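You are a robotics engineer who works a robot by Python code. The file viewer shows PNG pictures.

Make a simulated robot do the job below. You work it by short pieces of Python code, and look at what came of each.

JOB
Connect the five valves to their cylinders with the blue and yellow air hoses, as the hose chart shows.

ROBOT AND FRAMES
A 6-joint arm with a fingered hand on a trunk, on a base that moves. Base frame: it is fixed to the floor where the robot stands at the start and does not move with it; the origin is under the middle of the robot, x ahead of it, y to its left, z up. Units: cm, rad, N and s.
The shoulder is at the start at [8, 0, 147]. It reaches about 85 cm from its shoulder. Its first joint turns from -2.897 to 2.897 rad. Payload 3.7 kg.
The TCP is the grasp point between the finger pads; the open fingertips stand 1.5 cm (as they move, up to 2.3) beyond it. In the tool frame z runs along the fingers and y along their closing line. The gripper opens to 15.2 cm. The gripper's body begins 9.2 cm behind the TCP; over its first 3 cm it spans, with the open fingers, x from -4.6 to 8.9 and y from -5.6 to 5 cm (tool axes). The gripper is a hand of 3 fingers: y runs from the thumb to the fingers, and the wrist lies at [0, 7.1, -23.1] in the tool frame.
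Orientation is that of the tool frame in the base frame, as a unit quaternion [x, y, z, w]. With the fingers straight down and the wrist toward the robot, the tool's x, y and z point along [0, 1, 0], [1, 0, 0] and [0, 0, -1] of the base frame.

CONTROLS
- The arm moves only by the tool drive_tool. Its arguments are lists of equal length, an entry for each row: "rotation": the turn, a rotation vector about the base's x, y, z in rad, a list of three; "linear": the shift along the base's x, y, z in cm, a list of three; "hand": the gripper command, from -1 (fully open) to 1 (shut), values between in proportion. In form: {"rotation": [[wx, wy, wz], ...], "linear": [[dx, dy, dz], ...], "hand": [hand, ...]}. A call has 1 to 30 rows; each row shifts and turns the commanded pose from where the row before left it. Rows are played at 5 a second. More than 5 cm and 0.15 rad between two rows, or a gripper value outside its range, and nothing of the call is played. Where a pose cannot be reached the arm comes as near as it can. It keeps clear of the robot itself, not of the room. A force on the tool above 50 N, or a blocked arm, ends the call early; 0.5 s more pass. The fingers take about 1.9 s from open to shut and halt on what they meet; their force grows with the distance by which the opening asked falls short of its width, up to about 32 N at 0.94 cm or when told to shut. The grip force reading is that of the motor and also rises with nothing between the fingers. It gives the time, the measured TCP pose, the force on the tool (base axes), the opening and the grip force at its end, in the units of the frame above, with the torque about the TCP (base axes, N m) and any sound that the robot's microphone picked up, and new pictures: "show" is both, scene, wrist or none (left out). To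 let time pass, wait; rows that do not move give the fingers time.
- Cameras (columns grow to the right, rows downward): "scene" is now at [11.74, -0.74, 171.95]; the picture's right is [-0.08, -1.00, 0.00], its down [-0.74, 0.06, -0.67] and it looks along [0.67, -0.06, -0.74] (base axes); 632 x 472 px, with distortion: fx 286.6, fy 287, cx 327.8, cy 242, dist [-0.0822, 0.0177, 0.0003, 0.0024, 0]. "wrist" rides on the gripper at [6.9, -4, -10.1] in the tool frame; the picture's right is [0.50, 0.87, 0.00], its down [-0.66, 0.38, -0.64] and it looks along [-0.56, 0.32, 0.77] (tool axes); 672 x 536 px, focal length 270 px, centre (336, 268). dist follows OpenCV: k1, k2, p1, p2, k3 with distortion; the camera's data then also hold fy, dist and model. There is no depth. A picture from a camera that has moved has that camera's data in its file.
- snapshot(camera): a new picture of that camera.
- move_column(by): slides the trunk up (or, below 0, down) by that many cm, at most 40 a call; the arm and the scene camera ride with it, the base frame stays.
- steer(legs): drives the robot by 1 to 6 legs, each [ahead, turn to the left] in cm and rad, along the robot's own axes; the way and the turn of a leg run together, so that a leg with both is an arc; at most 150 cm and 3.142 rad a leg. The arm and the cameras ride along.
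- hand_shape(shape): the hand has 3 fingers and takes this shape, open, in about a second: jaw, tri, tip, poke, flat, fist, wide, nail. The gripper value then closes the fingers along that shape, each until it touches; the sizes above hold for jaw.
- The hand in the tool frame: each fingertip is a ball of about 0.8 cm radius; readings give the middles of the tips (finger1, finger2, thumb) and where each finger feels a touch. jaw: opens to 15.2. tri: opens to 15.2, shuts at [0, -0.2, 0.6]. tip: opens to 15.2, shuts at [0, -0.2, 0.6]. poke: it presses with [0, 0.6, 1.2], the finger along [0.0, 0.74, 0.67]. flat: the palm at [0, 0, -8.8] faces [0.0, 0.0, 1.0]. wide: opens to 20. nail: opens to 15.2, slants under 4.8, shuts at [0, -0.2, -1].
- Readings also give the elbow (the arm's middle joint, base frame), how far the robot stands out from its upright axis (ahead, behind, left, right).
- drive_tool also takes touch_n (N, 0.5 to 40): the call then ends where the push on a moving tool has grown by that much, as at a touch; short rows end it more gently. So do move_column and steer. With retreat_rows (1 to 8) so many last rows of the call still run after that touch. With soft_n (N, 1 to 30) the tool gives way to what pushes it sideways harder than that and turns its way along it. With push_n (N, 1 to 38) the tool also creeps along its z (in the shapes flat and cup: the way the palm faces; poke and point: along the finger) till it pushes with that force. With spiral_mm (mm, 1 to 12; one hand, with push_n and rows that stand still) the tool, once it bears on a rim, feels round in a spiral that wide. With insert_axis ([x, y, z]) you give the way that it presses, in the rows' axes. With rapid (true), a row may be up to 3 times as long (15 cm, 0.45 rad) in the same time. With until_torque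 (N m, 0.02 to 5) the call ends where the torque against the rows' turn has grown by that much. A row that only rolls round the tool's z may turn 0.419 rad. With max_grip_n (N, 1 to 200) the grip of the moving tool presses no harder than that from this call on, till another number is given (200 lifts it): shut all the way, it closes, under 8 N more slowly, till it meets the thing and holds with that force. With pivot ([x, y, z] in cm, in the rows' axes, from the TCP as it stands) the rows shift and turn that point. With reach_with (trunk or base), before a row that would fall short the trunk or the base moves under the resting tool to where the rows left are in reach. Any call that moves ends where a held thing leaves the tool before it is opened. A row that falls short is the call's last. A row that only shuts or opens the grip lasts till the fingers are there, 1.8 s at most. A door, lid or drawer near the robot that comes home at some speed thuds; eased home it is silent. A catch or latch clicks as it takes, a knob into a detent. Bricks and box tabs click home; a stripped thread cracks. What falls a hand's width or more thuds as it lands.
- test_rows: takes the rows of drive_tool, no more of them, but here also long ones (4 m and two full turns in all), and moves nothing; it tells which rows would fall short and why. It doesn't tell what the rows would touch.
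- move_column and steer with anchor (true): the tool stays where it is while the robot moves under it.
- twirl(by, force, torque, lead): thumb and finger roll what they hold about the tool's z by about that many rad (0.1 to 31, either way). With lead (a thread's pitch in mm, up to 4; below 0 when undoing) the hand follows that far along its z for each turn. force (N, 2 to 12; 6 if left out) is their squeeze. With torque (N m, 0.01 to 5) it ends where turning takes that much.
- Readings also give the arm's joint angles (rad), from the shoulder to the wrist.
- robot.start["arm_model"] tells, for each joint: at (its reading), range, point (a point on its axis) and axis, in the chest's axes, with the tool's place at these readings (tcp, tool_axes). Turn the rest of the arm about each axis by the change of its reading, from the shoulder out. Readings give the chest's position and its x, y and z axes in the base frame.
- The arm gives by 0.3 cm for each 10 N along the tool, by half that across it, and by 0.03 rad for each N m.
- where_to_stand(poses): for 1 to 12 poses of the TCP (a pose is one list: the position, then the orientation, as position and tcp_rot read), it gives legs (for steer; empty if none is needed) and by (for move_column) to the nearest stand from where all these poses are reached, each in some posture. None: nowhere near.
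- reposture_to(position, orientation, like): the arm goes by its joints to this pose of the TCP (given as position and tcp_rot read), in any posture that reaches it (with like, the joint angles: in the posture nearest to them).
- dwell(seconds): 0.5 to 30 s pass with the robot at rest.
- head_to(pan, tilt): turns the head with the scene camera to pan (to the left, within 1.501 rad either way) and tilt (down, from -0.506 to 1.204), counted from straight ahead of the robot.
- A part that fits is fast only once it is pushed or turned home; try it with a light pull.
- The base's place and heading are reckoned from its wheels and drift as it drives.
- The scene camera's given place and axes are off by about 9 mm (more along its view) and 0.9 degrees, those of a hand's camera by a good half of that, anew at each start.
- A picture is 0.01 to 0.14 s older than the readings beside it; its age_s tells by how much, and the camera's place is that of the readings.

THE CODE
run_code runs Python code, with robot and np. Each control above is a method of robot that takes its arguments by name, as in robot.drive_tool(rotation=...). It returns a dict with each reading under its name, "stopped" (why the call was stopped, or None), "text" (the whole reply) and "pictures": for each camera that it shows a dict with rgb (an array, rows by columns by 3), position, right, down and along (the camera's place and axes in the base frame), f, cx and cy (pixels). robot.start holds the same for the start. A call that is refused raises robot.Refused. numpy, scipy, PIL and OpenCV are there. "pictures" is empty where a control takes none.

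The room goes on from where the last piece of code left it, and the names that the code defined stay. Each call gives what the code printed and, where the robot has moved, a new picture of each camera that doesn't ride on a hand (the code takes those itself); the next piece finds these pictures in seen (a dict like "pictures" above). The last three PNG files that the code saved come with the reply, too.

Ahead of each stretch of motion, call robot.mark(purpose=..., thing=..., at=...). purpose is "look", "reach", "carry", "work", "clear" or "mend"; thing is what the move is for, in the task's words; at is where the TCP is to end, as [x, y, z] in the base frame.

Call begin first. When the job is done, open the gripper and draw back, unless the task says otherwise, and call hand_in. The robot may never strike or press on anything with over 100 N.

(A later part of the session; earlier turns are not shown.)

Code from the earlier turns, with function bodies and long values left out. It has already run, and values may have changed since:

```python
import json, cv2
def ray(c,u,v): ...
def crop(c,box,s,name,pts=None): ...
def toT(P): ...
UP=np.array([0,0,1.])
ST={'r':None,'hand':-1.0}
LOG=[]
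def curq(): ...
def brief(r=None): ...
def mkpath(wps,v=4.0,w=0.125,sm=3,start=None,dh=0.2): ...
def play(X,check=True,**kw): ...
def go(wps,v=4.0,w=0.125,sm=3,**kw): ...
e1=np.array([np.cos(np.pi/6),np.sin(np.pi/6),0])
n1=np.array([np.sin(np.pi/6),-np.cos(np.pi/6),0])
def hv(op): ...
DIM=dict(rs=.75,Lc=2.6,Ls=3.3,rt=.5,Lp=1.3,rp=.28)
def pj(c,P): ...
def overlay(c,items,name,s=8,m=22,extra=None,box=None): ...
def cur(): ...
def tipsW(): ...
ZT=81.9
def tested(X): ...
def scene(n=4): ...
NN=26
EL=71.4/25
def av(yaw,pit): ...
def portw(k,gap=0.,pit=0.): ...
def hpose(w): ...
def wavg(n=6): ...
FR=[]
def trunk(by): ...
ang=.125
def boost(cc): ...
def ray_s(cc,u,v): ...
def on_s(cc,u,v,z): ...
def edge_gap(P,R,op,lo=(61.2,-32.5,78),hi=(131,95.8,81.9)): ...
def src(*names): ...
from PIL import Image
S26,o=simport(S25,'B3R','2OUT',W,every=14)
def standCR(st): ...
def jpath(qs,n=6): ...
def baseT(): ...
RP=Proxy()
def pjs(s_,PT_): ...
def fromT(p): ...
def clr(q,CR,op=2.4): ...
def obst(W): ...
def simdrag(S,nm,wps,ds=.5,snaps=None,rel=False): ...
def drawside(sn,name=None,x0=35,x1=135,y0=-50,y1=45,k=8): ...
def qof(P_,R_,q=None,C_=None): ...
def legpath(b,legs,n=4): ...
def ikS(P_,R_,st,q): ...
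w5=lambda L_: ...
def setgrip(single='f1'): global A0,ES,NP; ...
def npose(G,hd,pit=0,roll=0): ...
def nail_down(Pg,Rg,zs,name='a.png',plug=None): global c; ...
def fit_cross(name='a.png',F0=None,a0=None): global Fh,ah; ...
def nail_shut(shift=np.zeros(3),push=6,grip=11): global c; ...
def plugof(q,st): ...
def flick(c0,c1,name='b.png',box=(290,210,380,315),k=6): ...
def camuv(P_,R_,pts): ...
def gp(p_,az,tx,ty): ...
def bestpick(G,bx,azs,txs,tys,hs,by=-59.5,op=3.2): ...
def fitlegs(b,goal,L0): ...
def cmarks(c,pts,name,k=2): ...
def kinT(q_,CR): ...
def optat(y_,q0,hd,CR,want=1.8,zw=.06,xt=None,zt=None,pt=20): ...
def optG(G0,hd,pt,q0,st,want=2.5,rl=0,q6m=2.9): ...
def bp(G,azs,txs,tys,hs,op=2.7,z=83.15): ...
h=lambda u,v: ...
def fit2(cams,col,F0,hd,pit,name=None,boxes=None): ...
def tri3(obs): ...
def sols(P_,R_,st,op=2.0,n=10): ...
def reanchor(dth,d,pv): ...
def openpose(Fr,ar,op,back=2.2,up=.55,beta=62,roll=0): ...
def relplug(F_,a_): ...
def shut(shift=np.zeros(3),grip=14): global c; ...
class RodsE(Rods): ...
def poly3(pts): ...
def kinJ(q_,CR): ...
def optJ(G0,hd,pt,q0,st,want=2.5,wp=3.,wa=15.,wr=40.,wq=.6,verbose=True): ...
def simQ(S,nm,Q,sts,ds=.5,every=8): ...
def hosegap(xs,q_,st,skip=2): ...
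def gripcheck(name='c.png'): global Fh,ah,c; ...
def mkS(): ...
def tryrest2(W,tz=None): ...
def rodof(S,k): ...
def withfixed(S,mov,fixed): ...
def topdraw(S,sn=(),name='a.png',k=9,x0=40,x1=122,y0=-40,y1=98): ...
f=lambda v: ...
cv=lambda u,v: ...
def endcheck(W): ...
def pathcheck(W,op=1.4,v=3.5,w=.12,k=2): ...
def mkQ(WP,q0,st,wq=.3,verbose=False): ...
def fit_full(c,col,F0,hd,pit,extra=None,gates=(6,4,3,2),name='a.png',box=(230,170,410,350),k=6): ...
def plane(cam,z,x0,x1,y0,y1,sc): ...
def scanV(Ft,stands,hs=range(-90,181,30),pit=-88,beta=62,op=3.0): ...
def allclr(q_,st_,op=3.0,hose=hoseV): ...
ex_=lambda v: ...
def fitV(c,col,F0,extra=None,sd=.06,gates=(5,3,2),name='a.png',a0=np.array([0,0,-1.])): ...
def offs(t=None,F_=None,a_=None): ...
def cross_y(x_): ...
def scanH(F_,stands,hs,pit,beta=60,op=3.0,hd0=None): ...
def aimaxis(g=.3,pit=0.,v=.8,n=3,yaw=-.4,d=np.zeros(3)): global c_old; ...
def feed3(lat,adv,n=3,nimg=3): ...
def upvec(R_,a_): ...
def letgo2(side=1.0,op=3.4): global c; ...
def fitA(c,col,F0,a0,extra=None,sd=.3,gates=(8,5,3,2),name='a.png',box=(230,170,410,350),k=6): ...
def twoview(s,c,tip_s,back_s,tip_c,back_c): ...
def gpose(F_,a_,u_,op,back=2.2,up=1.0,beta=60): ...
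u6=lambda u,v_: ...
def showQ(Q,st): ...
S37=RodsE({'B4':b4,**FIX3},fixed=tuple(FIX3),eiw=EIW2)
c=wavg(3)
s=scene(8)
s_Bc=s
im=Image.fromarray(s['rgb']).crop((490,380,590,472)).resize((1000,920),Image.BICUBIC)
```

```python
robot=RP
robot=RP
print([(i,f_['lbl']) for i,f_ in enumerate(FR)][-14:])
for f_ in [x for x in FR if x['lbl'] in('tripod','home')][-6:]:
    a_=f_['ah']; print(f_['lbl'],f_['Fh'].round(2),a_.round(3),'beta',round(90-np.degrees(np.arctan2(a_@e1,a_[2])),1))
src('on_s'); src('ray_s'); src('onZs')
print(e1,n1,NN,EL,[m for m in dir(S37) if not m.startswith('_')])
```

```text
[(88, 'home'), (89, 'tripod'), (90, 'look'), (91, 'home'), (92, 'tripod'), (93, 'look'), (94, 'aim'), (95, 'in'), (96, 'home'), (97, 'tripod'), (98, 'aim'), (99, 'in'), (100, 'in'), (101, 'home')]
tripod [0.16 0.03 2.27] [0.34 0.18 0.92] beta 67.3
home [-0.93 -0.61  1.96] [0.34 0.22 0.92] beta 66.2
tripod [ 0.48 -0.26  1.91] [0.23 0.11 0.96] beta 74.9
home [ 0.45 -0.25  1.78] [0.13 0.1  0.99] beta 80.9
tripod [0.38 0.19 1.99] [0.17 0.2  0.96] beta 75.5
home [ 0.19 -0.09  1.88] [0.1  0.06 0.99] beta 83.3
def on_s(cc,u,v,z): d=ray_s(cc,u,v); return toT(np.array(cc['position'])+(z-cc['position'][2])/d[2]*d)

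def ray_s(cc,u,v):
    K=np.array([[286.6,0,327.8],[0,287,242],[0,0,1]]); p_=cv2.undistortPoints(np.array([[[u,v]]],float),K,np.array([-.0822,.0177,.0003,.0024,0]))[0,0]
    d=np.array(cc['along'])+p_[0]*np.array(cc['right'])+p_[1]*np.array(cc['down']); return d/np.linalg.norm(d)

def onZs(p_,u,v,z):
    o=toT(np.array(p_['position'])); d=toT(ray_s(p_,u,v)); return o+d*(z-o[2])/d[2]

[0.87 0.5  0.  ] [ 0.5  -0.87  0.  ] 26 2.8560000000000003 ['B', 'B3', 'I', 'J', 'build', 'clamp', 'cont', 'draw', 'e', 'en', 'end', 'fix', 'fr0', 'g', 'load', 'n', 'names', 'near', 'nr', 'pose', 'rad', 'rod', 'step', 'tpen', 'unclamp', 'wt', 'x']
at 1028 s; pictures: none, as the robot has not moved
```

```python
robot=RP
Fh=np.array([.3,.1,2.05]); ah=np.array([.3,.17,.94]); ah/=np.linalg.norm(ah); COL='B'
pxs=np.array([(1010,447),(1020,480),(1040,540),(1047,580),(1080,645),(1100,700),(1115,730),(1118,770),(1128,810),(1125,842)])/2-.25
tb=np.array([on_s(s,u,v,ZT+.35) for u,v in pxs]); print(tb.round(1))
for z_ in (65,66,67,68): print(z_,on_s(s,535,463.7,z_).round(1),on_s(s,543,455.5,z_+3.7).round(1))
st=[*baseT(),131.9]
def S_at(z): return [*st[:3],z]
scanH((51.8,-30.7,67.7),[S_at(124),S_at(128),S_at(131.9)],(-30,-15,0,15,30,45),-66,hd0=190)
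for z_ in (131.9,147):
    print('trunk',z_)
    q_=np.array([1.5,0,1.8,0,-1.3,1.5])
    for az in (-80,-50,-20,10,40,60):
        G=np.array([50+45*np.cos(np.radians(az)),22+45*np.sin(np.radians(az)),169])
        q_=optJ(G,az,40,q_,S_at(z_),wq=.05,wa=40,verbose=True)
```

```text
[[116.  -26.7  82.2]
 [109.6 -27.1  82.2]
 [ 99.1 -28.1  82.2]
 [ 92.7 -27.8  82.2]
 [ 83.7 -30.5  82.2]
 [ 76.7 -31.5  82.2]
 [ 73.2 -32.6  82.2]
 [ 68.5 -31.8  82.2]
 [ 64.2 -31.9  82.2]
 [ 60.7 -30.7  82.2]]
65 [ 51.2 -33.5  65. ] [ 53.4 -33.6  68.7]
66 [ 51.3 -32.9  66. ] [ 53.4 -33.   69.7]
67 [ 51.3 -32.2  67. ] [ 53.4 -32.3  70.7]
68 [ 51.3 -31.6  68. ] [ 53.4 -31.6  71.7]
[np.float64(42.159979440320235), np.float64(21.626016278154868), np.float64(2.4459826594561775), 124]
    (0, [1.71, 0.59, 0.91, 0.65, -1.07, 2.19], 8.9, 5.45)
    (15, [1.69, 0.43, 1.15, 0.56, -0.91, 2.43], 8.4, 5.54)
    (30, [1.65, 0.32, 1.3, 0.36, -0.71, 2.73], 7.5, 5.15)
[np.float64(42.159979440320235), np.float64(21.626016278154868), np.float64(2.4459826594561775), 128]
    (0, [1.71, 0.66, 0.62, 0.75, -0.9, 2.01], 8.9, 5.45)
    (15, [1.69, 0.47, 0.94, 0.65, -0.77, 2.29], 8.4, 5.54)
    (30, [1.65, 0.34, 1.11, 0.45, -0.56, 2.62], 7.4, 5.15)
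[np.float64(42.159979440320235), np.float64(21.626016278154868), np.float64(2.4459826594561775), 131.9]
    (15, [1.69, 0.55, 0.63, 0.84, -0.59, 2.04], 8.4, 5.54)
    (30, [1.65, 0.4, 0.85, 0.65, -0.39, 2.4], 7.4, 5.15)
    (45, [1.57, 0.32, 0.92, -0.12, -0.18, -2.97], 6.1, 4.18)
trunk 131.9
[ 1.11  1.26  1.61 -2.08 -0.3  -2.9 ] [ 58.4 -23.4 168.8] [178.  29.] 119
[ 0.59  1.26  1.6  -2.13 -0.3  -2.9 ] [ 79.9 -13.  168.7] [-155.   30.] 119
[ 0.07  1.26  1.6  -2.13 -0.3  -2.9 ] [ 93.3   6.5 168.7] [-125.   30.] 119
[-0.45  1.26  1.59 -2.16 -0.3  -2.9 ] [ 95.3  30.3 168.7] [-96.  31.] 118
[-0.98  1.26  1.6  -2.14 -0.3  -2.9 ] [ 85.1  51.9 168.7] [-65.  30.] 118
[-1.33  1.26  1.6  -2.13 -0.3  -2.9 ] [ 72.8  62.1 168.7] [-45.  30.] 118
trunk 147
[ 1.19  1.12  2.48 -0.21 -1.92  0.7 ] [ 57.9 -22.5 169. ] [-108.   52.] -5
[ 1.12  1.2   2.48  0.77 -1.92  1.26] [ 79.1 -12.7 169. ] [-54.  46.] 0
[ 0.67  1.21  2.46  0.92 -1.88  1.32] [ 92.2   6.5 168.9] [-20.  45.] 0
[ 0.19  1.19  2.43  1.   -1.78  1.35] [ 94.5  29.7 169. ] [11. 45.] 4
[-0.3   1.14  2.43  1.06 -1.69  1.27] [ 84.5  50.7 169.1] [45. 48.] 3
[-0.64  1.2   2.39  1.12 -1.74  1.36] [ 72.5  60.8 169.2] [66. 44.] 3
at 1028 s; pictures: none, as the robot has not moved
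```

```python
robot=RP
print(type(LOG),len(LOG),type(LOG[-1]))
seen_st=[]
for r_ in LOG:
    if isinstance(r_,dict) and 'chest position' in r_:
        cp=toT(np.array(r_['chest position'])).round(0).tolist()
        if not seen_st or np.abs(np.array(cp)-seen_st[-1][1]).max()>2: seen_st.append((r_['time'],cp))
print(seen_st)
for z_ in (124,128,131.9):
    print('trunk',z_)
    for k in ('1OUT','4IN','4OUT','LIFT_OUT','CLAMP_OUT','CLAMP_IN'):
        P_,R_=hpose(portw(k,-1.3,0)); print('  ',k,sols(P_,R_,S_at(z_),1.4))
    q_=np.array([1.2,1.4,2.2,.8,-1.6,1.3])
    for az in (-70,-20,40,60):
        G=np.array([50+45*np.cos(np.radians(az)),22+45*np.sin(np.radians(az)),169]); q_[0]=.3-np.radians(az)
        q_=optJ(G,az,45,q_,S_at(z_),wq=.3,wa=40,verbose=True)
```

```text
<class 'list'> 411 <class 'dict'>
[(19.1, [-0.0, 0.0, 147.0]), (27.8, [47.0, 20.0, 147.0]), (30.4, [47.0, 20.0, 141.0]), (78.3, [47.0, 20.0, 136.0]), (104.9, [47.0, 20.0, 140.0]), (209.4, [47.0, 20.0, 145.0]), (327.4, [47.0, 20.0, 140.0]), (397.7, [46.0, 53.0, 140.0]), (402.9, [47.0, 54.0, 135.0]), (416.4, [47.0, 54.0, 132.0]), (418.7, [47.0, 54.0, 129.0]), (439.9, [47.0, 54.0, 139.0]), (454.1, [48.0, 54.0, 145.0]), (493.8, [47.0, 54.0, 138.0]), (512.2, [47.0, 54.0, 147.0]), (533.3, [47.0, 54.0, 142.0]), (558.3, [25.0, -32.0, 142.0]), (563.7, [56.0, -63.0, 142.0]), (566.4, [78.0, -62.0, 142.0]), (568.4, [96.0, -60.0, 142.0]), (583.9, [102.0, -59.0, 142.0]), (588.0, [102.0, -59.0, 129.0]), (601.6, [102.0, -59.0, 147.0]), (613.8, [67.0, -64.0, 146.0]), (621.6, [46.0, -63.0, 147.0]), (623.5, [42.0, -63.0, 147.0]), (631.7, [42.0, -63.0, 107.0]), (636.9, [42.0, -63.0, 67.0]), (638.3, [42.0, -63.0, 71.0]), (658.2, [42.0, -63.0, 111.0]), (663.1, [42.0, -63.0, 147.0]), (680.6, [65.0, -63.0, 147.0]), (686.9, [65.0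, -64.0, 133.0]), (698.6, [65.0, -64.0, 145.0]), (712.1, [102.0, -60.0, 145.0]), (731.4, [102.0, -59.0, 135.0]), (739.2, [102.0, -59.0, 147.0]), (752.5, [67.0, -63.0, 147.0]), (757.3, [43.0, -63.0, 147.0]), (760.0, [16.0, -63.0, 147.0]), (764.3, [16.0, -63.0, 132.0]), (771.4, [16.0, -63.0, 145.0]), (778.4, [80.0, -61.0, 145.0]), (781.0, [103.0, -59.0, 145.0]), (786.9, [102.0, -59.0, 134.0]), (796.4, [102.0, -59.0, 147.0]), (811.3, [68.0, -63.0, 147.0]), (816.3, [43.0, -63.0, 147.0]), (821.0, [21.0, -63.0, 147.0]), (823.6, [21.0, -63.0, 132.0]), (832.9, [21.0, -63.0, 144.0]), (848.7, [28.0, -39.0, 144.0]), (861.8, [28.0, -39.0, 135.0]), (864.0, [28.0, -39.0, 132.0]), (877.9, [29.0, 17.0, 132.0]), (893.0, [46.0, 23.0, 132.0]), (938.0, [19.0, 21.0, 132.0]), (943.4, [20.0, 21.0, 92.0]), (958.8, [20.0, 21.0, 132.0]), (974.6, [42.0, 21.0, 132.0])]
trunk 124
   1OUT [([-0.35, 0.28, 1.88, 0.29, -1.23, 1.11], 6.1)]
   4IN [([0.12, 0.14, 1.83, 0.68, -1.26, 0.63], 3.8)]
   4OUT [([0.12, 0.21, 1.99, 0.65, -1.44, 0.77], 5.2)]
   LIFT_OUT [([-0.55, 0.6, 1.89, 0.11, -1.52, 1.32], 11.6)]
   CLAMP_OUT [([-0.23, 0.55, 2.16, 0.39, -1.78, 1.21], 10.6)]
   CLAMP_IN [([0.15, 0.54, 2.21, 0.7, -1.88, 1.09], 10.3)]
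[ 1.41  1.76  1.88  0.63 -1.79  1.11] [ 65.5 -20.3 168.8] [-78.  55.] 1
[ 0.51  1.82  1.84  0.59 -1.88  1.12] [ 92.3   6.8 169. ] [-28.  51.] 0
[-0.51  1.81  1.84  0.64 -1.84  1.13] [ 84.5  51.  169. ] [33. 52.] 0
[-0.86  1.86  1.79  0.65 -1.92  1.15] [ 72.4  60.9 169. ] [54. 48.] -2
trunk 128
   1OUT [([-0.35, 0.24, 1.78, 0.31, -1.1, 1.06], 9.1)]
   4IN [([0.12, 0.12, 1.7, 0.71, -1.15, 0.53], 6.9)]
   4OUT [([0.12, 0.16, 1.89, 0.66, -1.32, 0.68], 8.5)]
   LIFT_OUT [([-0.55, 0.52, 1.84, 0.11, -1.4, 1.31], 13.9)]
   CLAMP_OUT [([-0.23, 0.45, 2.13, 0.38, -1.66, 1.16], 12.7)]
   CLAMP_IN [([0.15, 0.43, 2.18, 0.68, -1.78, 1.0], 12.3)]
[ 1.52  1.63  2.    0.84 -1.69  1.17] [ 65.3 -20.3 169. ] [-71.  56.] 2
[ 0.64  1.63  2.    0.85 -1.69  1.17] [ 92.4   6.6 168.9] [-21.  56.] 2
[-0.4   1.63  2.    0.85 -1.69  1.17] [ 84.5  51.  168.9] [40. 56.] 1
[-0.75  1.63  1.99  0.85 -1.7   1.17] [ 72.5  61.1 168.8] [60. 56.] 1
trunk 131.9
   1OUT [([-0.35, 0.21, 1.67, 0.34, -0.96, 1.01], 11.9)]
   4IN [([0.12, 0.11, 1.56, 0.76, -1.04, 0.42], 7.5)]
   4OUT [([0.12, 0.13, 1.78, 0.69, -1.21, 0.58], 11.3)]
   LIFT_OUT [([-0.55, 0.45, 1.78, 0.12, -1.28, 1.29], 16.6)]
   CLAMP_OUT [([-0.23, 0.37, 2.08, 0.38, -1.54, 1.11], 15.1)]
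   CLAMP_IN [([0.15, 0.34, 2.13, 0.66, -1.67, 0.92], 14.8)]
[ 1.52  1.55  2.11  0.86 -1.75  1.23] [ 65.4 -20.2 168.9] [-71.  54.] 2
[ 0.65  1.55  2.11  0.86 -1.75  1.23] [ 92.3   6.6 168.9] [-21.  54.] 2
[-0.4   1.55  2.11  0.86 -1.75  1.23] [ 84.5  51.  168.8] [39. 54.] 2
[-0.75  1.55  2.11  0.86 -1.75  1.23] [ 72.5  61.  168.9] [60. 54.] 1
at 1028 s; pictures: none, as the robot has not moved
```

```python
robot=RP
BcF=np.array([51.8,-31.3,67.9]); Bca=av(187,-63)
Bc0=poly3([BcF,BcF-2.9*Bca,(55.0,-30.9,75.5),(57.8,-30.7,80.3),(61.8,-31.2,82.4)]+[tuple(x) for x in tb[::-1][1:]])
print(Bc0[[0,1,2,3,4,5,6,7,-2,-1]].round(1))
Yb0=poly3([(53.1,-12.6,70.4),(54.3,-12.6,73),(56.3,-12.7,77.5),(61.8,-13.5,82.4)]+[tuple(on_s(s,u/2,v/2,ZT+.35)) for u,v in [(995,770),(992,700),(985,600),(983,520),(988,447)]])
print(Yb0[[0,-1]].round(1))
im=s['rgb'].copy(); im=cv2.resize(im,None,fx=2,fy=2,interpolation=cv2.INTER_CUBIC)
ALLH={'Ya':rodof(S37,'Ya'),'Y3':rodof(S37,'Y3'),'B3':rodof(S37,'B3'),'B4':rodof(S37,'B4'),**{k:rodof(S26,k) for k in ('Y1','B1','Y2','B2')},'Bc':Bc0,'Yb':Yb0}
for k,x_ in ALLH.items():
    uv=pjs(s,x_)*2+.5
    for p_ in uv: cv2.circle(im,(int(p_[0]),int(p_[1])),2,(255,0,255) if k[0]=='Y' else (0,255,255),-1)
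Image.fromarray(im).save('a.png')
```

```text
[[ 51.8 -31.3  67.9]
 [ 53.1 -31.1  70.4]
 [ 54.1 -31.   73.1]
 [ 55.1 -30.9  75.8]
 [ 56.3 -30.8  78.4]
 [ 58.1 -30.7  80.6]
 [ 60.5 -30.9  82.1]
 [ 63.2 -31.6  82.4]
 [110.9 -27.   82.3]
 [113.7 -26.8  82.3]]
[[ 53.1 -12.6  70.4]
 [116.2 -23.3  82.2]]
at 1028 s; pictures: a.png
```

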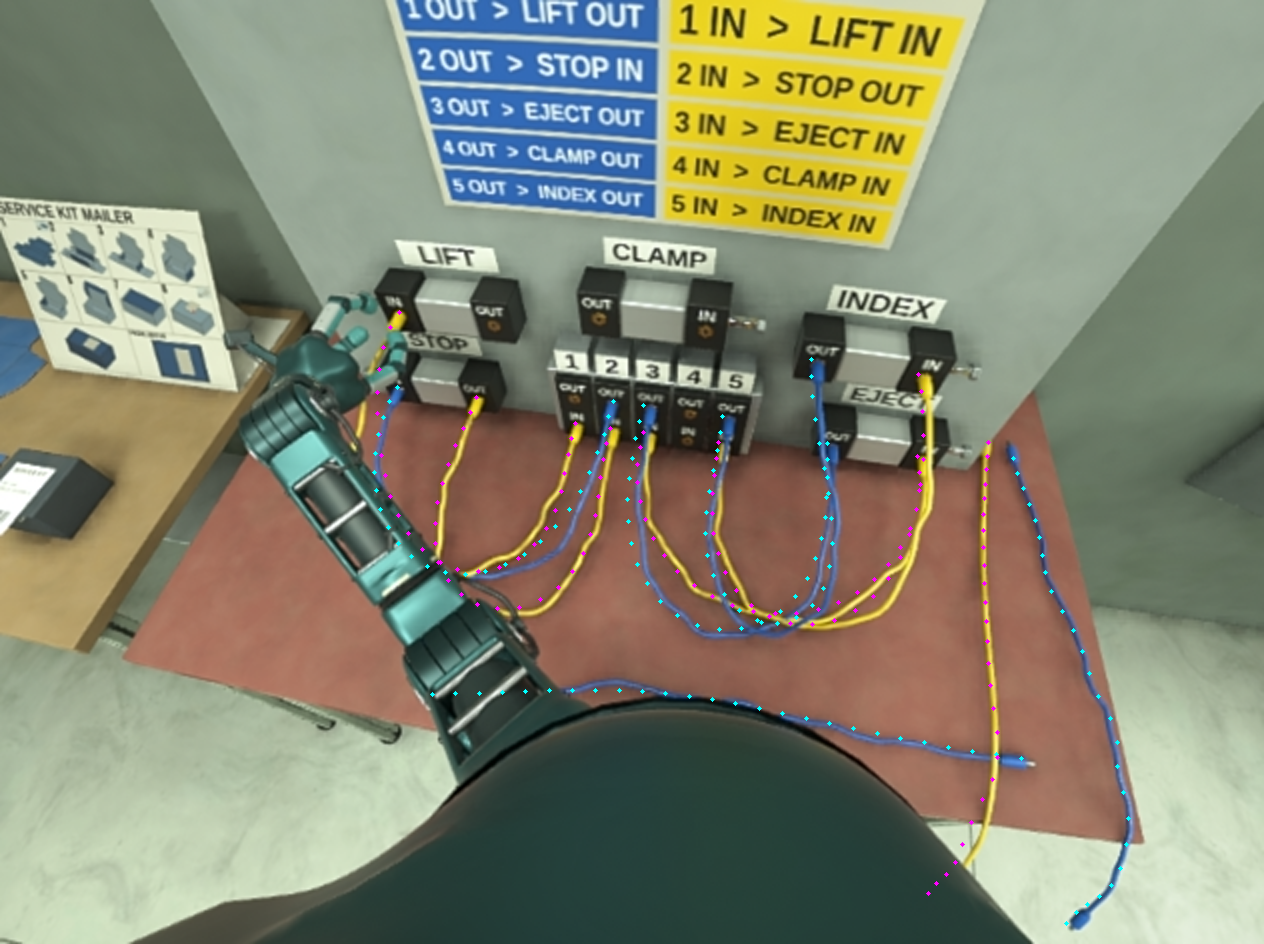

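```python
robot=RP
def densify(xs): return np.vstack([xs[:-1]*(1-t)+xs[1:]*t for t in (0,.33,.67)]+[xs[-1:]])
HALL=np.vstack([densify(x_) for x_ in ALLH.values()])
def checkQ(Q,st_,op,hose=None,n=4):
    hose=HALL if hose is None else hose
    for i in range(len(Q)-1):
        o=[]
        for t in np.linspace(0,1,n+1)[1:]:
            q_=np.array(Q[i])*(1-t)+np.array(Q[i+1])*t; cl_=clr(q_,standCR(st_),op); k=min(cl_,key=cl_.get); o.append((*allclr(q_,st_,op,hose),cl_[k],k))
        G,a_,ro=kinJ(np.array(Q[i+1]),standCR(st_)); m_=np.array([x[:5] for x in o],float)
        print(np.round(Q[i+1],2),G.round(0),ang(a_).round(0),round(ro),'armT,handT,hand-hose,arm-hose,env',m_.min(0).round(1),o[int(m_[:,4].argmin())][5])
ROLLG=15
Pg,Rg=openpose(fromT(BcF),fromT(Bca),5.,back=2.3,up=1.2,beta=60,roll=ROLLG); ug=upvec(Rg,fromT(Bca)); print('ug',toT(ug))
qg=ikS(Pg,Rg,S_at(128),np.array([1.69,.47,.94,.65,-.77,2.29])); print(qg)
qpre=ikS(Pg+6.5*ug,Rg,S_at(128),qg[0]); print(qpre)
qhi=ikS(Pg+8*ug+14*UP,Rg,S_at(128),qpre[0]); print(qhi)
q0=curq()
Q=mkQ([((97,65,113),0,0),((88,52,121),-15,0),((88,12,121),-70,-10),((72,-20,110),-125,-25)],q0,st,wq=.1)
Q+= [qhi[0],qpre[0]]
checkQ(Q,st,3.4)
```

```text
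ug [-0.89  0.15  0.44]
(array([ 1.66,  0.47,  0.96,  0.52, -0.72,  2.41]), np.float64(0.0), 'cam-table', np.float64(-2.7))
(array([ 1.79,  0.43,  1.13,  0.56, -0.9 ,  2.35]), np.float64(0.0), 'cam-table', np.float64(0.1))
(array([ 1.82,  0.49,  1.6 ,  0.46, -1.38,  2.59]), np.float64(0.0), 'cam-table', np.float64(14.8))
[-0.92  0.7   1.67 -0.21 -1.4   1.56] [ 97.  65. 113.] [-1.  1.] 0 armT,handT,hand-hose,arm-hose,env [20.7 24.4  2.9 15.6  0.9] hand-cyl
[-1.03  0.67  2.23 -0.55 -1.92  1.56] [ 88.  52. 121.] [-16.   2.] 2 armT,handT,hand-hose,arm-hose,env [21.1 32.  11.6 20.8  7.7] hand-cyl
[-0.28  0.56  2.48 -0.81 -1.92  1.73] [ 89.  12. 121.] [-79.  -2.] 16 armT,handT,hand-hose,arm-hose,env [18.8 35.8 17.1 18.5 11.4] hand-cyl
[ 0.85  0.57  2.16 -0.28 -1.92  2.06] [ 72. -20. 110.] [-126.  -22.] 8 armT,handT,hand-hose,arm-hose,env [18.8 25.9 14.2 13.9 12.1] hand-cyl
[ 1.82  0.49  1.6   0.46 -1.38  2.59] [ 45. -30.  91.] [-164.  -72.] 23 armT,handT,hand-hose,arm-hose,env [18.  13.8 13.6 18.9 18. ] arm-table
[ 1.79  0.43  1.13  0.56 -0.9   2.35] [ 47. -30.  77.] [-164.  -72.] 23 armT,handT,hand-hose,arm-hose,env [16.  10.6  6.4 15.5  4. ] cam-table
at 1028 s; pictures: none, as the robot has not moved
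```

```python
robot=RP
def jplay(Q,op=None,v=4.6,w=.138,n=6,sm=4,last_v=None,purpose=None,thing=None,at=None,dry=False,start=None,**kw):
    ps=jpath(Q,n); W=[]
    for i,(P_,R_) in enumerate(ps):
        vv=v if last_v is None or i<len(ps)-n//2 else last_v
        W.append((P_,R_,None if op is None or i<n else hv(op),vv))
    X=mkpath(W,w=w,sm=sm,start=start); print('rows',len(X)-1)
    if dry: return X
    X=tested(X)
    robot.mark(purpose=purpose,thing=thing,at=(X[-1,:3] if at is None else np.array(at)).tolist())
    r=play(X,**kw); brief(); return r
r=jplay(Q,op=5.,last_v=3.,purpose="reach",thing="the blue hose's plug (valve 1 OUT)",at=Pg)
c=wavg(4); s=scene(6)
overlay(boost(c),[(fromT(BcF),fromT(Bca))],'a.png',4,box=(230,130,470,370))
crop(s,(470,360,632,472),6,'b.png')
```

```text
rows 40
t 1036.5 stop None P [38.271, -39.862, 76.46] F [-0.9, 0.1, -1.0] w 5.0 ff 0.1 q [1.792, 0.424, 0.0, 1.134, 0.557, -0.901, 2.342] chest z 131.79
   fingertips [[2.91, 1.7, 0.58], [-2.9, 1.68, 0.6], [0.0, -3.32, 0.57]]
   joints allow a turn about the tool's z of [0.349, -1.222]
at 1037 s; pictures: scene, a.png, b.png
```

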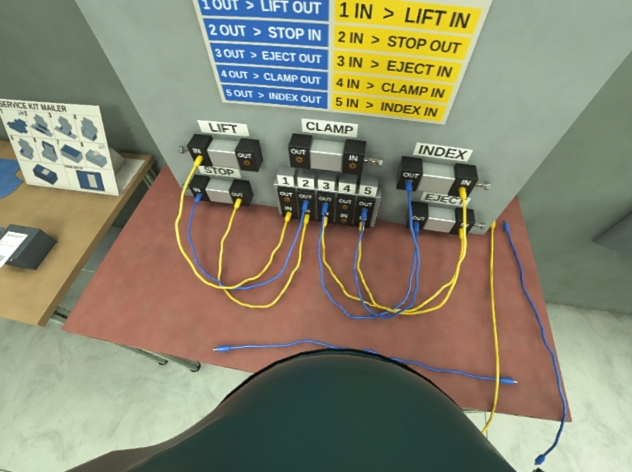

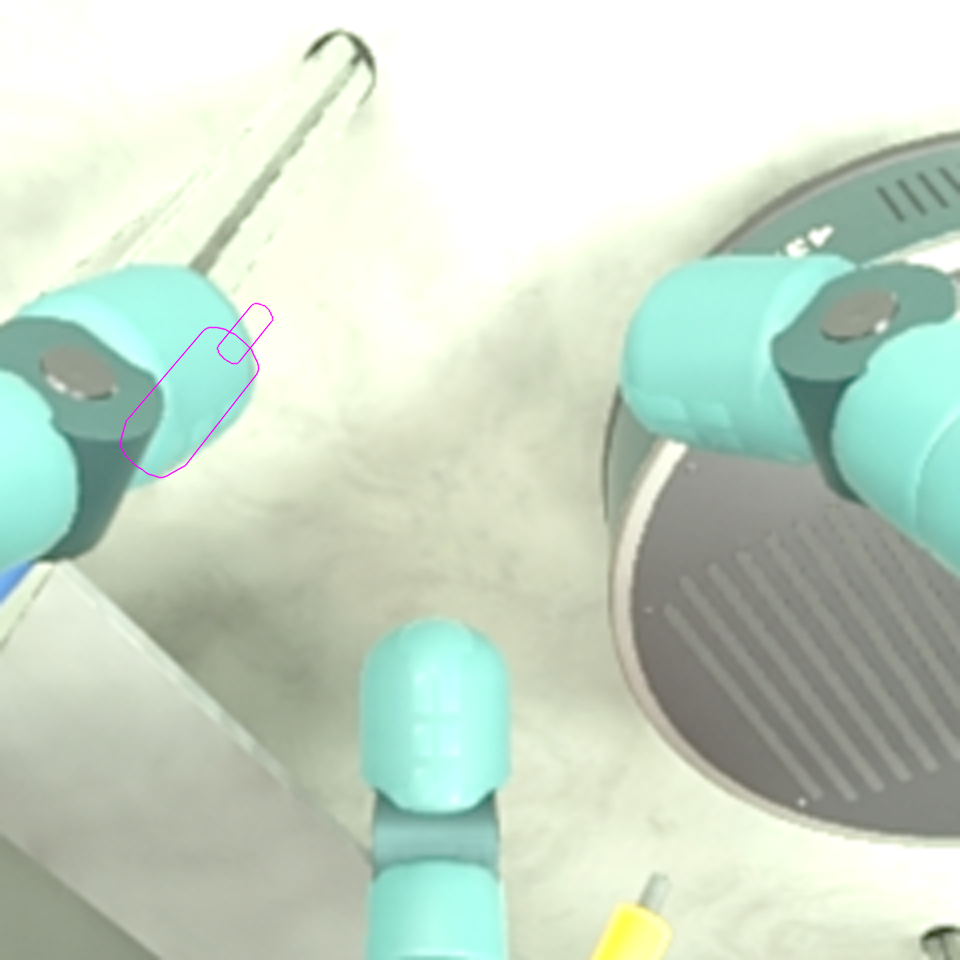

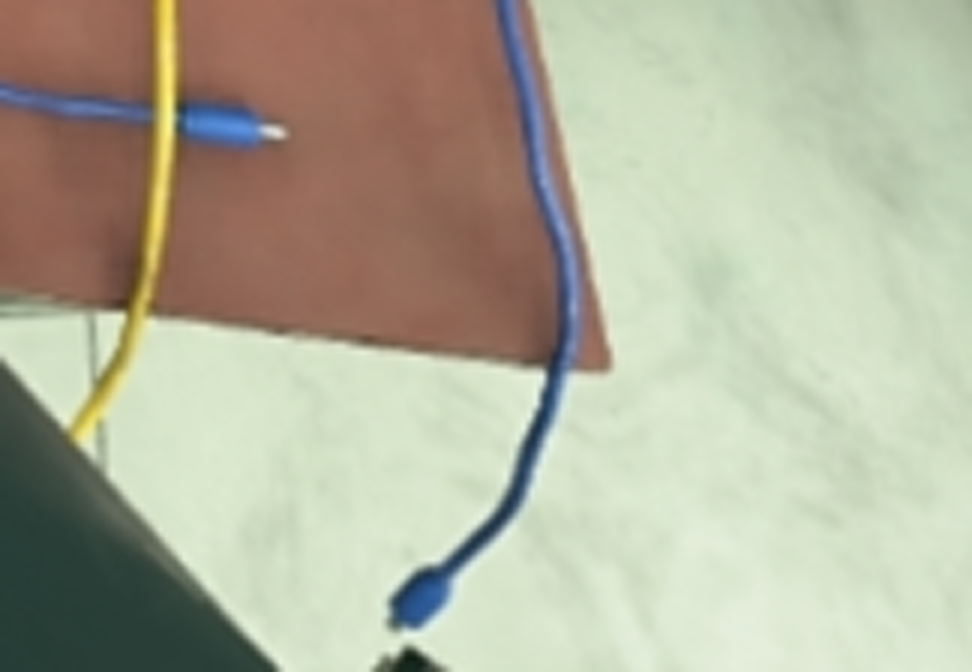

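```python
robot=RP
c_hi=c
robot.mark(purpose="reach",thing="the blue hose's plug (valve 1 OUT)",at=Pg.tolist())
trunk(-3.9); st=[*baseT(),ST['r']['chest position'][2]]
c=wavg(4); s=scene(6)
im=cv2.resize(c['rgb'],None,fx=2,fy=2,interpolation=cv2.INTER_CUBIC)
for x_ in (Bc0[:9],Yb0[:9]):
    for p_ in pj(c,fromT(x_))*2+.5: cv2.circle(im,(int(p_[0]),int(p_[1])),3,(255,0,255),-1)
Image.fromarray(im).save('a.png')
overlay(c,[(fromT(BcF),fromT(Bca))],'b.png',5,box=(190,130,390,330))
```

```text
t 1037.6 stop None P [38.271, -39.962, 72.64] F [-0.3, -0.7, 0.5] w 5.0 ff 0.0 q [1.792, 0.422, 0.0, 1.14, 0.557, -0.904, 2.344] chest z 127.92
   fingertips [[2.91, 1.7, 0.58], [-2.9, 1.68, 0.6], [0.0, -3.32, 0.57]]
at 1038 s; pictures: scene, a.png, b.png
```

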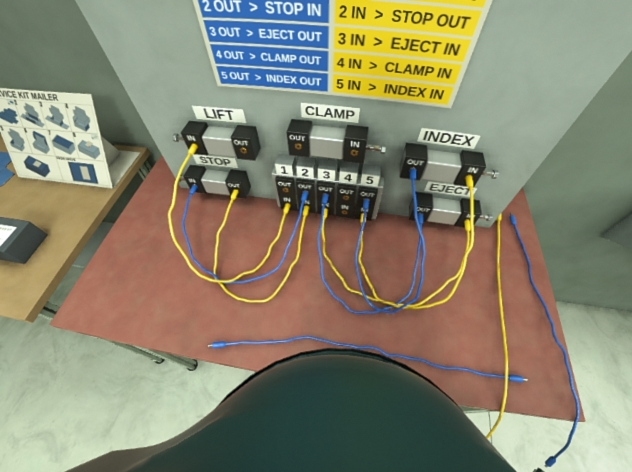

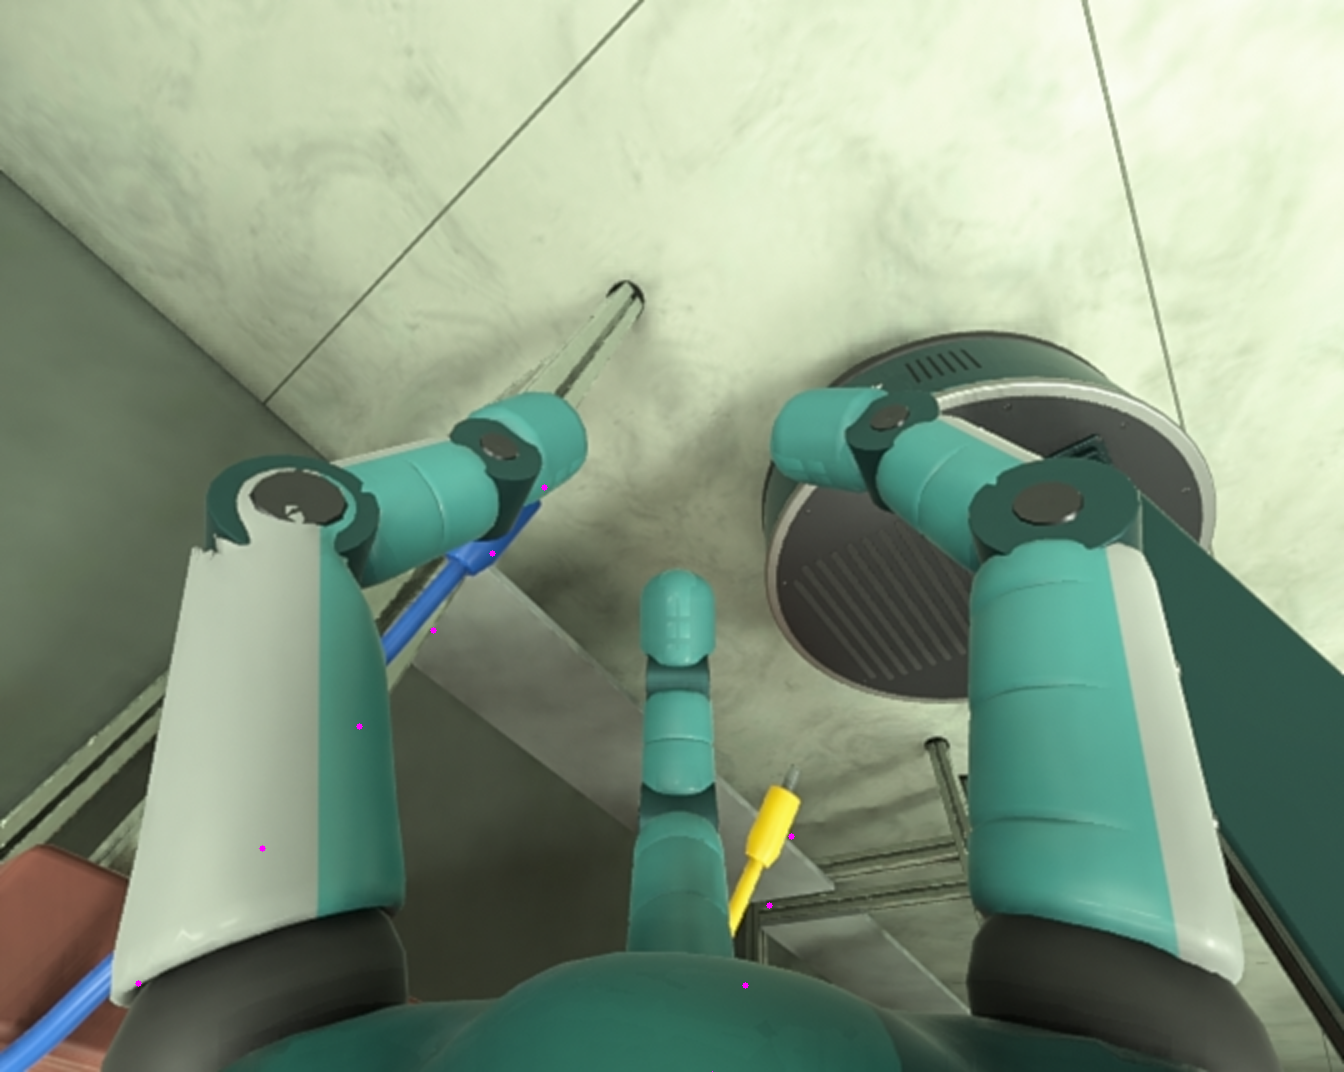

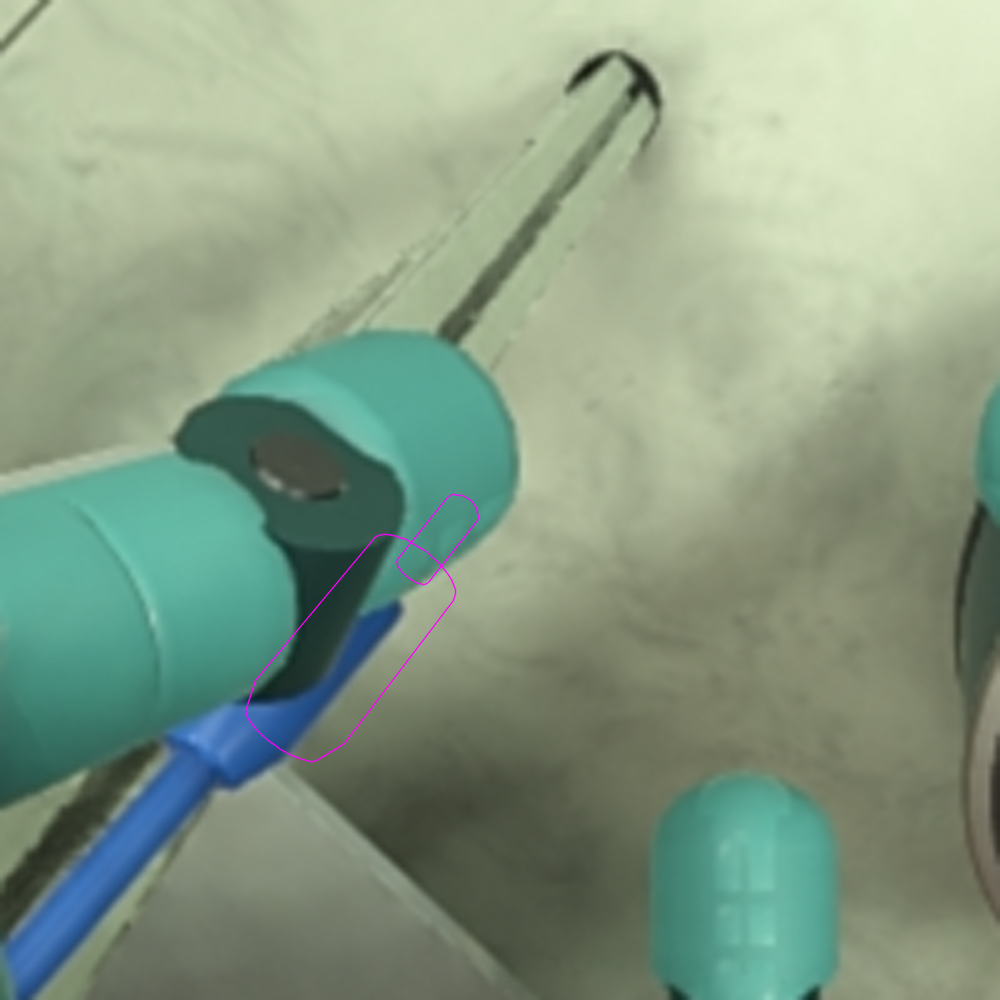

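```python
robot=RP
c_lo=c
crop(s,(520,430,580,472),16,'a.png')
Image.fromarray(np.hstack([crop(c_hi,(360,330,420,430),9,None),crop(c_lo,(350,370,410,470),9,None)])).save('b.png')
def triM(obs):
    A=np.zeros((3,3)); b=np.zeros(3); L=[]
    for kind,cc,(u,v_) in obs:
        d=ray_s(cc,u,v_) if kind=='s' else ray(cc,u,v_); d=d/np.linalg.norm(d); M=np.eye(3)-np.outer(d,d); A+=M; b+=M@np.array(cc['position']); L.append((M,np.array(cc['position'])))
    X_=np.linalg.solve(A,b); print(toT(X_).round(2),[float(np.linalg.norm(M@(X_-o)).round(2)) for M,o in L]); return toT(X_)
triM([('s',s_Bc,(543,455.5)),('c',c,(230.5,281.9))])
print(toT(tipsW()).round(2))
```

```text
[ 53.34 -31.72  71.46] [0.08, 0.08]
[[ 43.04 -29.98  71.9 ]
 [ 48.36 -27.67  71.86]
 [ 47.7  -33.36  72.58]]
at 1038 s; pictures: a.png, b.png
```

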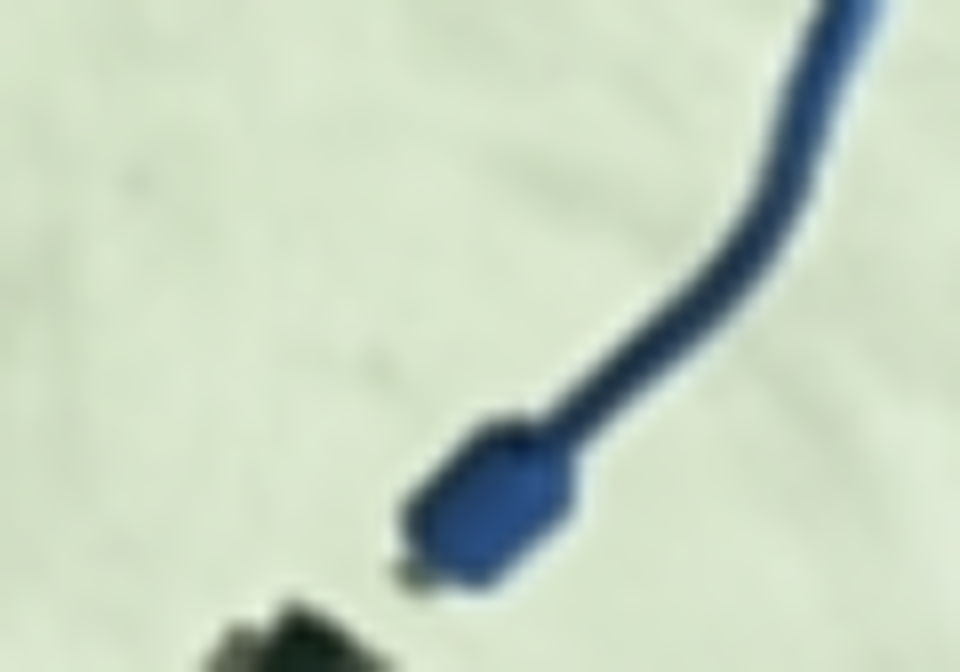

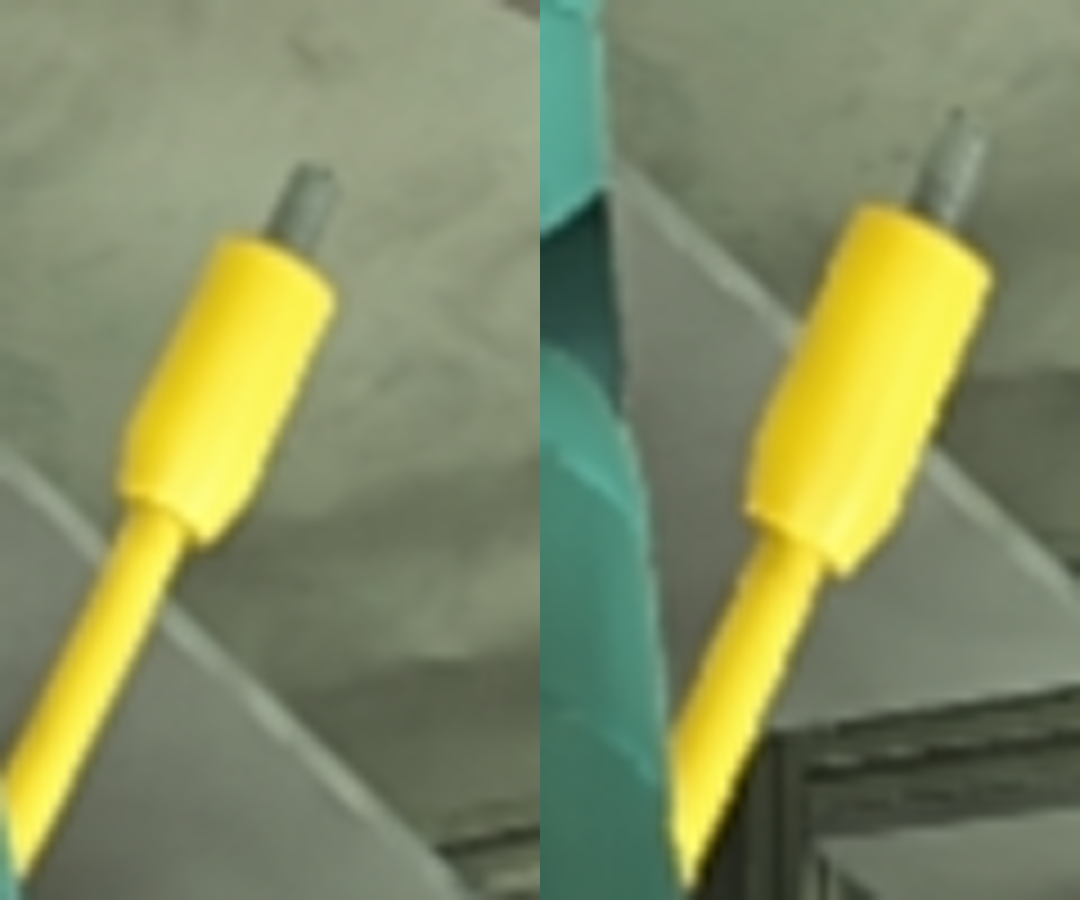

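```python
robot=RP
Bk,a_=twoview(s,c,(553.6,457.3),(545.4,465.3),(230.5,281.9),(270.5,238))
print(DIM)
BcF=Bk+2.9*a_; Bca=a_; print('BcF',BcF)
t1=triM([('c',c_hi,(394.5,348.9)),('c',c_lo,(397.3,382.8))]); t2=triM([('c',c_hi,(377.6,386.7)),('c',c_lo,(378.4,429.8))]); print(np.linalg.norm(t1-t2),ang(t1-t2))
YbF=t2+2.9*(t1-t2)/np.linalg.norm(t1-t2); Yba=(t1-t2)/np.linalg.norm(t1-t2)
F_,a2_=fitA(c_lo,'Y',YbF,Yba,name='b.png',box=(340,360,440,460),k=8)
overlay(c,[(fromT(BcF),fromT(Bca))],'a.png',5,box=(190,130,390,330))
relplug(fromT(BcF),fromT(Bca))
```

```text
[ 53.3  -31.66  71.42] 0.07 [-0.47 -0.01 -0.88] [-179.  -62.]
{'rs': 0.65, 'Lc': np.float64(2.4988397518563925), 'Ls': np.float64(2.859030367232636), 'rt': np.float64(0.5189715560649608), 'Lp': 1.3, 'rp': 0.25}
BcF [ 51.93 -31.69  68.86]
[ 52.11 -13.85  67.96] [0.02, 0.02]
[ 53.87 -14.33  72.02] [0.02, 0.02]
<string>:1: RuntimeWarning: invalid value encountered in arcsin
4.454037357209711 [164.46    nan]
[ 52.2  -14.85  69.86] [-0.35  0.17 -0.92] [154. -67.] 117 18
left 0.5 up -5.13 back 1.13 beta 58.3 skew -2.3
at 1038 s; pictures: b.png, a.png
```

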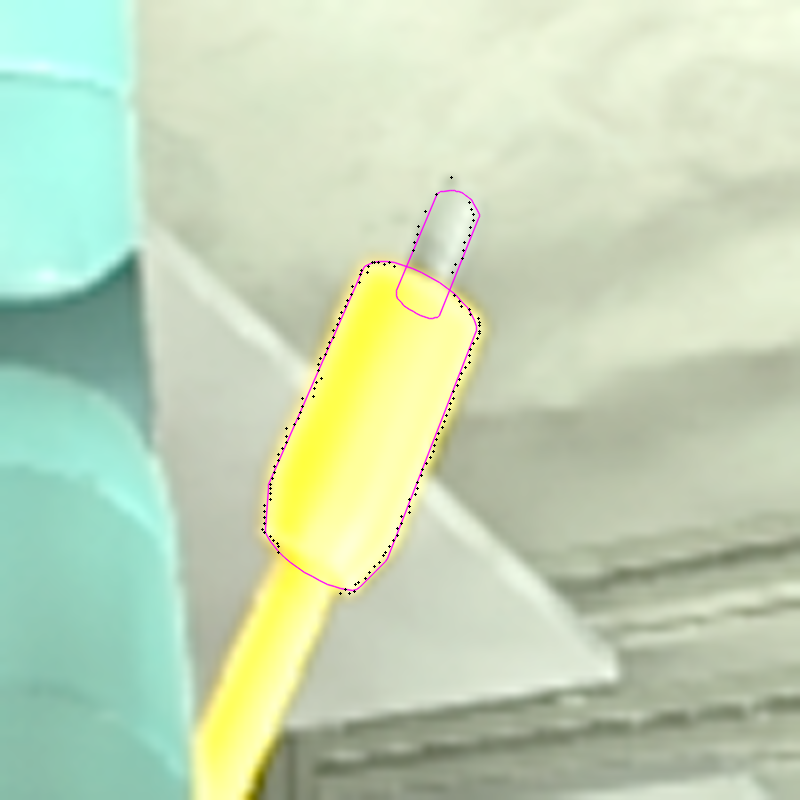

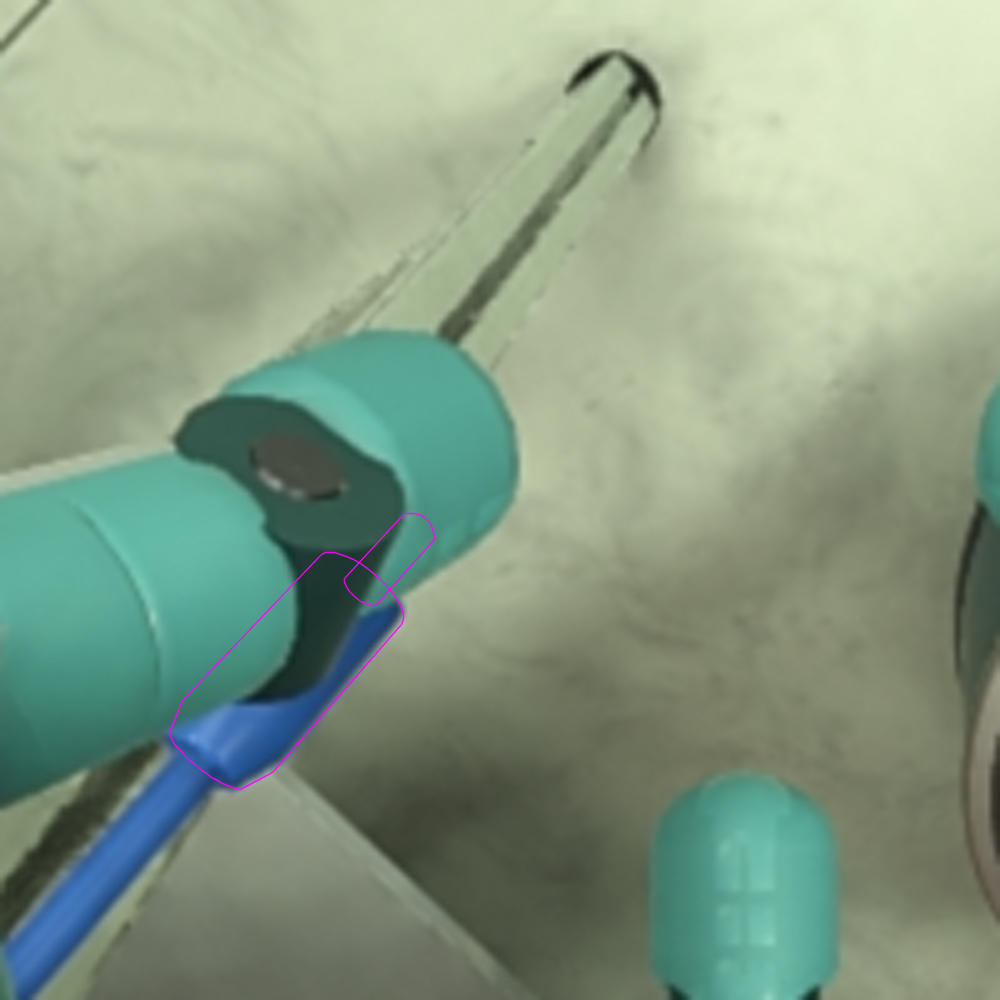

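```python
robot=RP
F2,a2=fromT(BcF),fromT(Bca)
Pg,Rg=gpose(F2,a2,ug,3.0,back=2.3,up=1.2,beta=60); ug=upvec(Rg,a2)
print(ikS(Pg,Rg,st,curq()),edge_gap(Pg,Rg,3.0))
robot.mark(purpose="reach",thing="the blue hose's plug (valve 1 OUT)",at=Pg.tolist())
r=go([(Pg+4.2*ug,Rg,hv(3.0),1.2),(Pg+.7*ug,Rg,hv(3.0),1.2)],sm=2); brief()
c=wavg(4); c_near=c
overlay(c,[(F2,a2)],'a.png',7,box=(250,170,390,320)); relplug(F2,a2)
```

```text
(array([ 1.63,  0.5 ,  0.95,  0.42, -0.75,  2.53]), np.float64(0.0), 'cam-table', np.float64(-1.8)) (np.float64(4.06), 27)
t 1039.4 stop None P [43.844, -42.636, 71.16] F [0.2, 0.2, -0.9] w 2.95 ff 0.2 q [1.635, 0.483, 0.0, 0.995, 0.415, -0.78, 2.525] chest z 127.93
   fingertips [[1.98, 1.28, 0.61], [-2.0, 1.14, 0.55], [0.0, -2.37, 0.65]]
   joints allow a turn about the tool's z of [0.175, -0.873]
left -0.0 up 0.59 back 2.33 beta 60.1 skew 0.0
at 1039 s; pictures: scene, a.png
```

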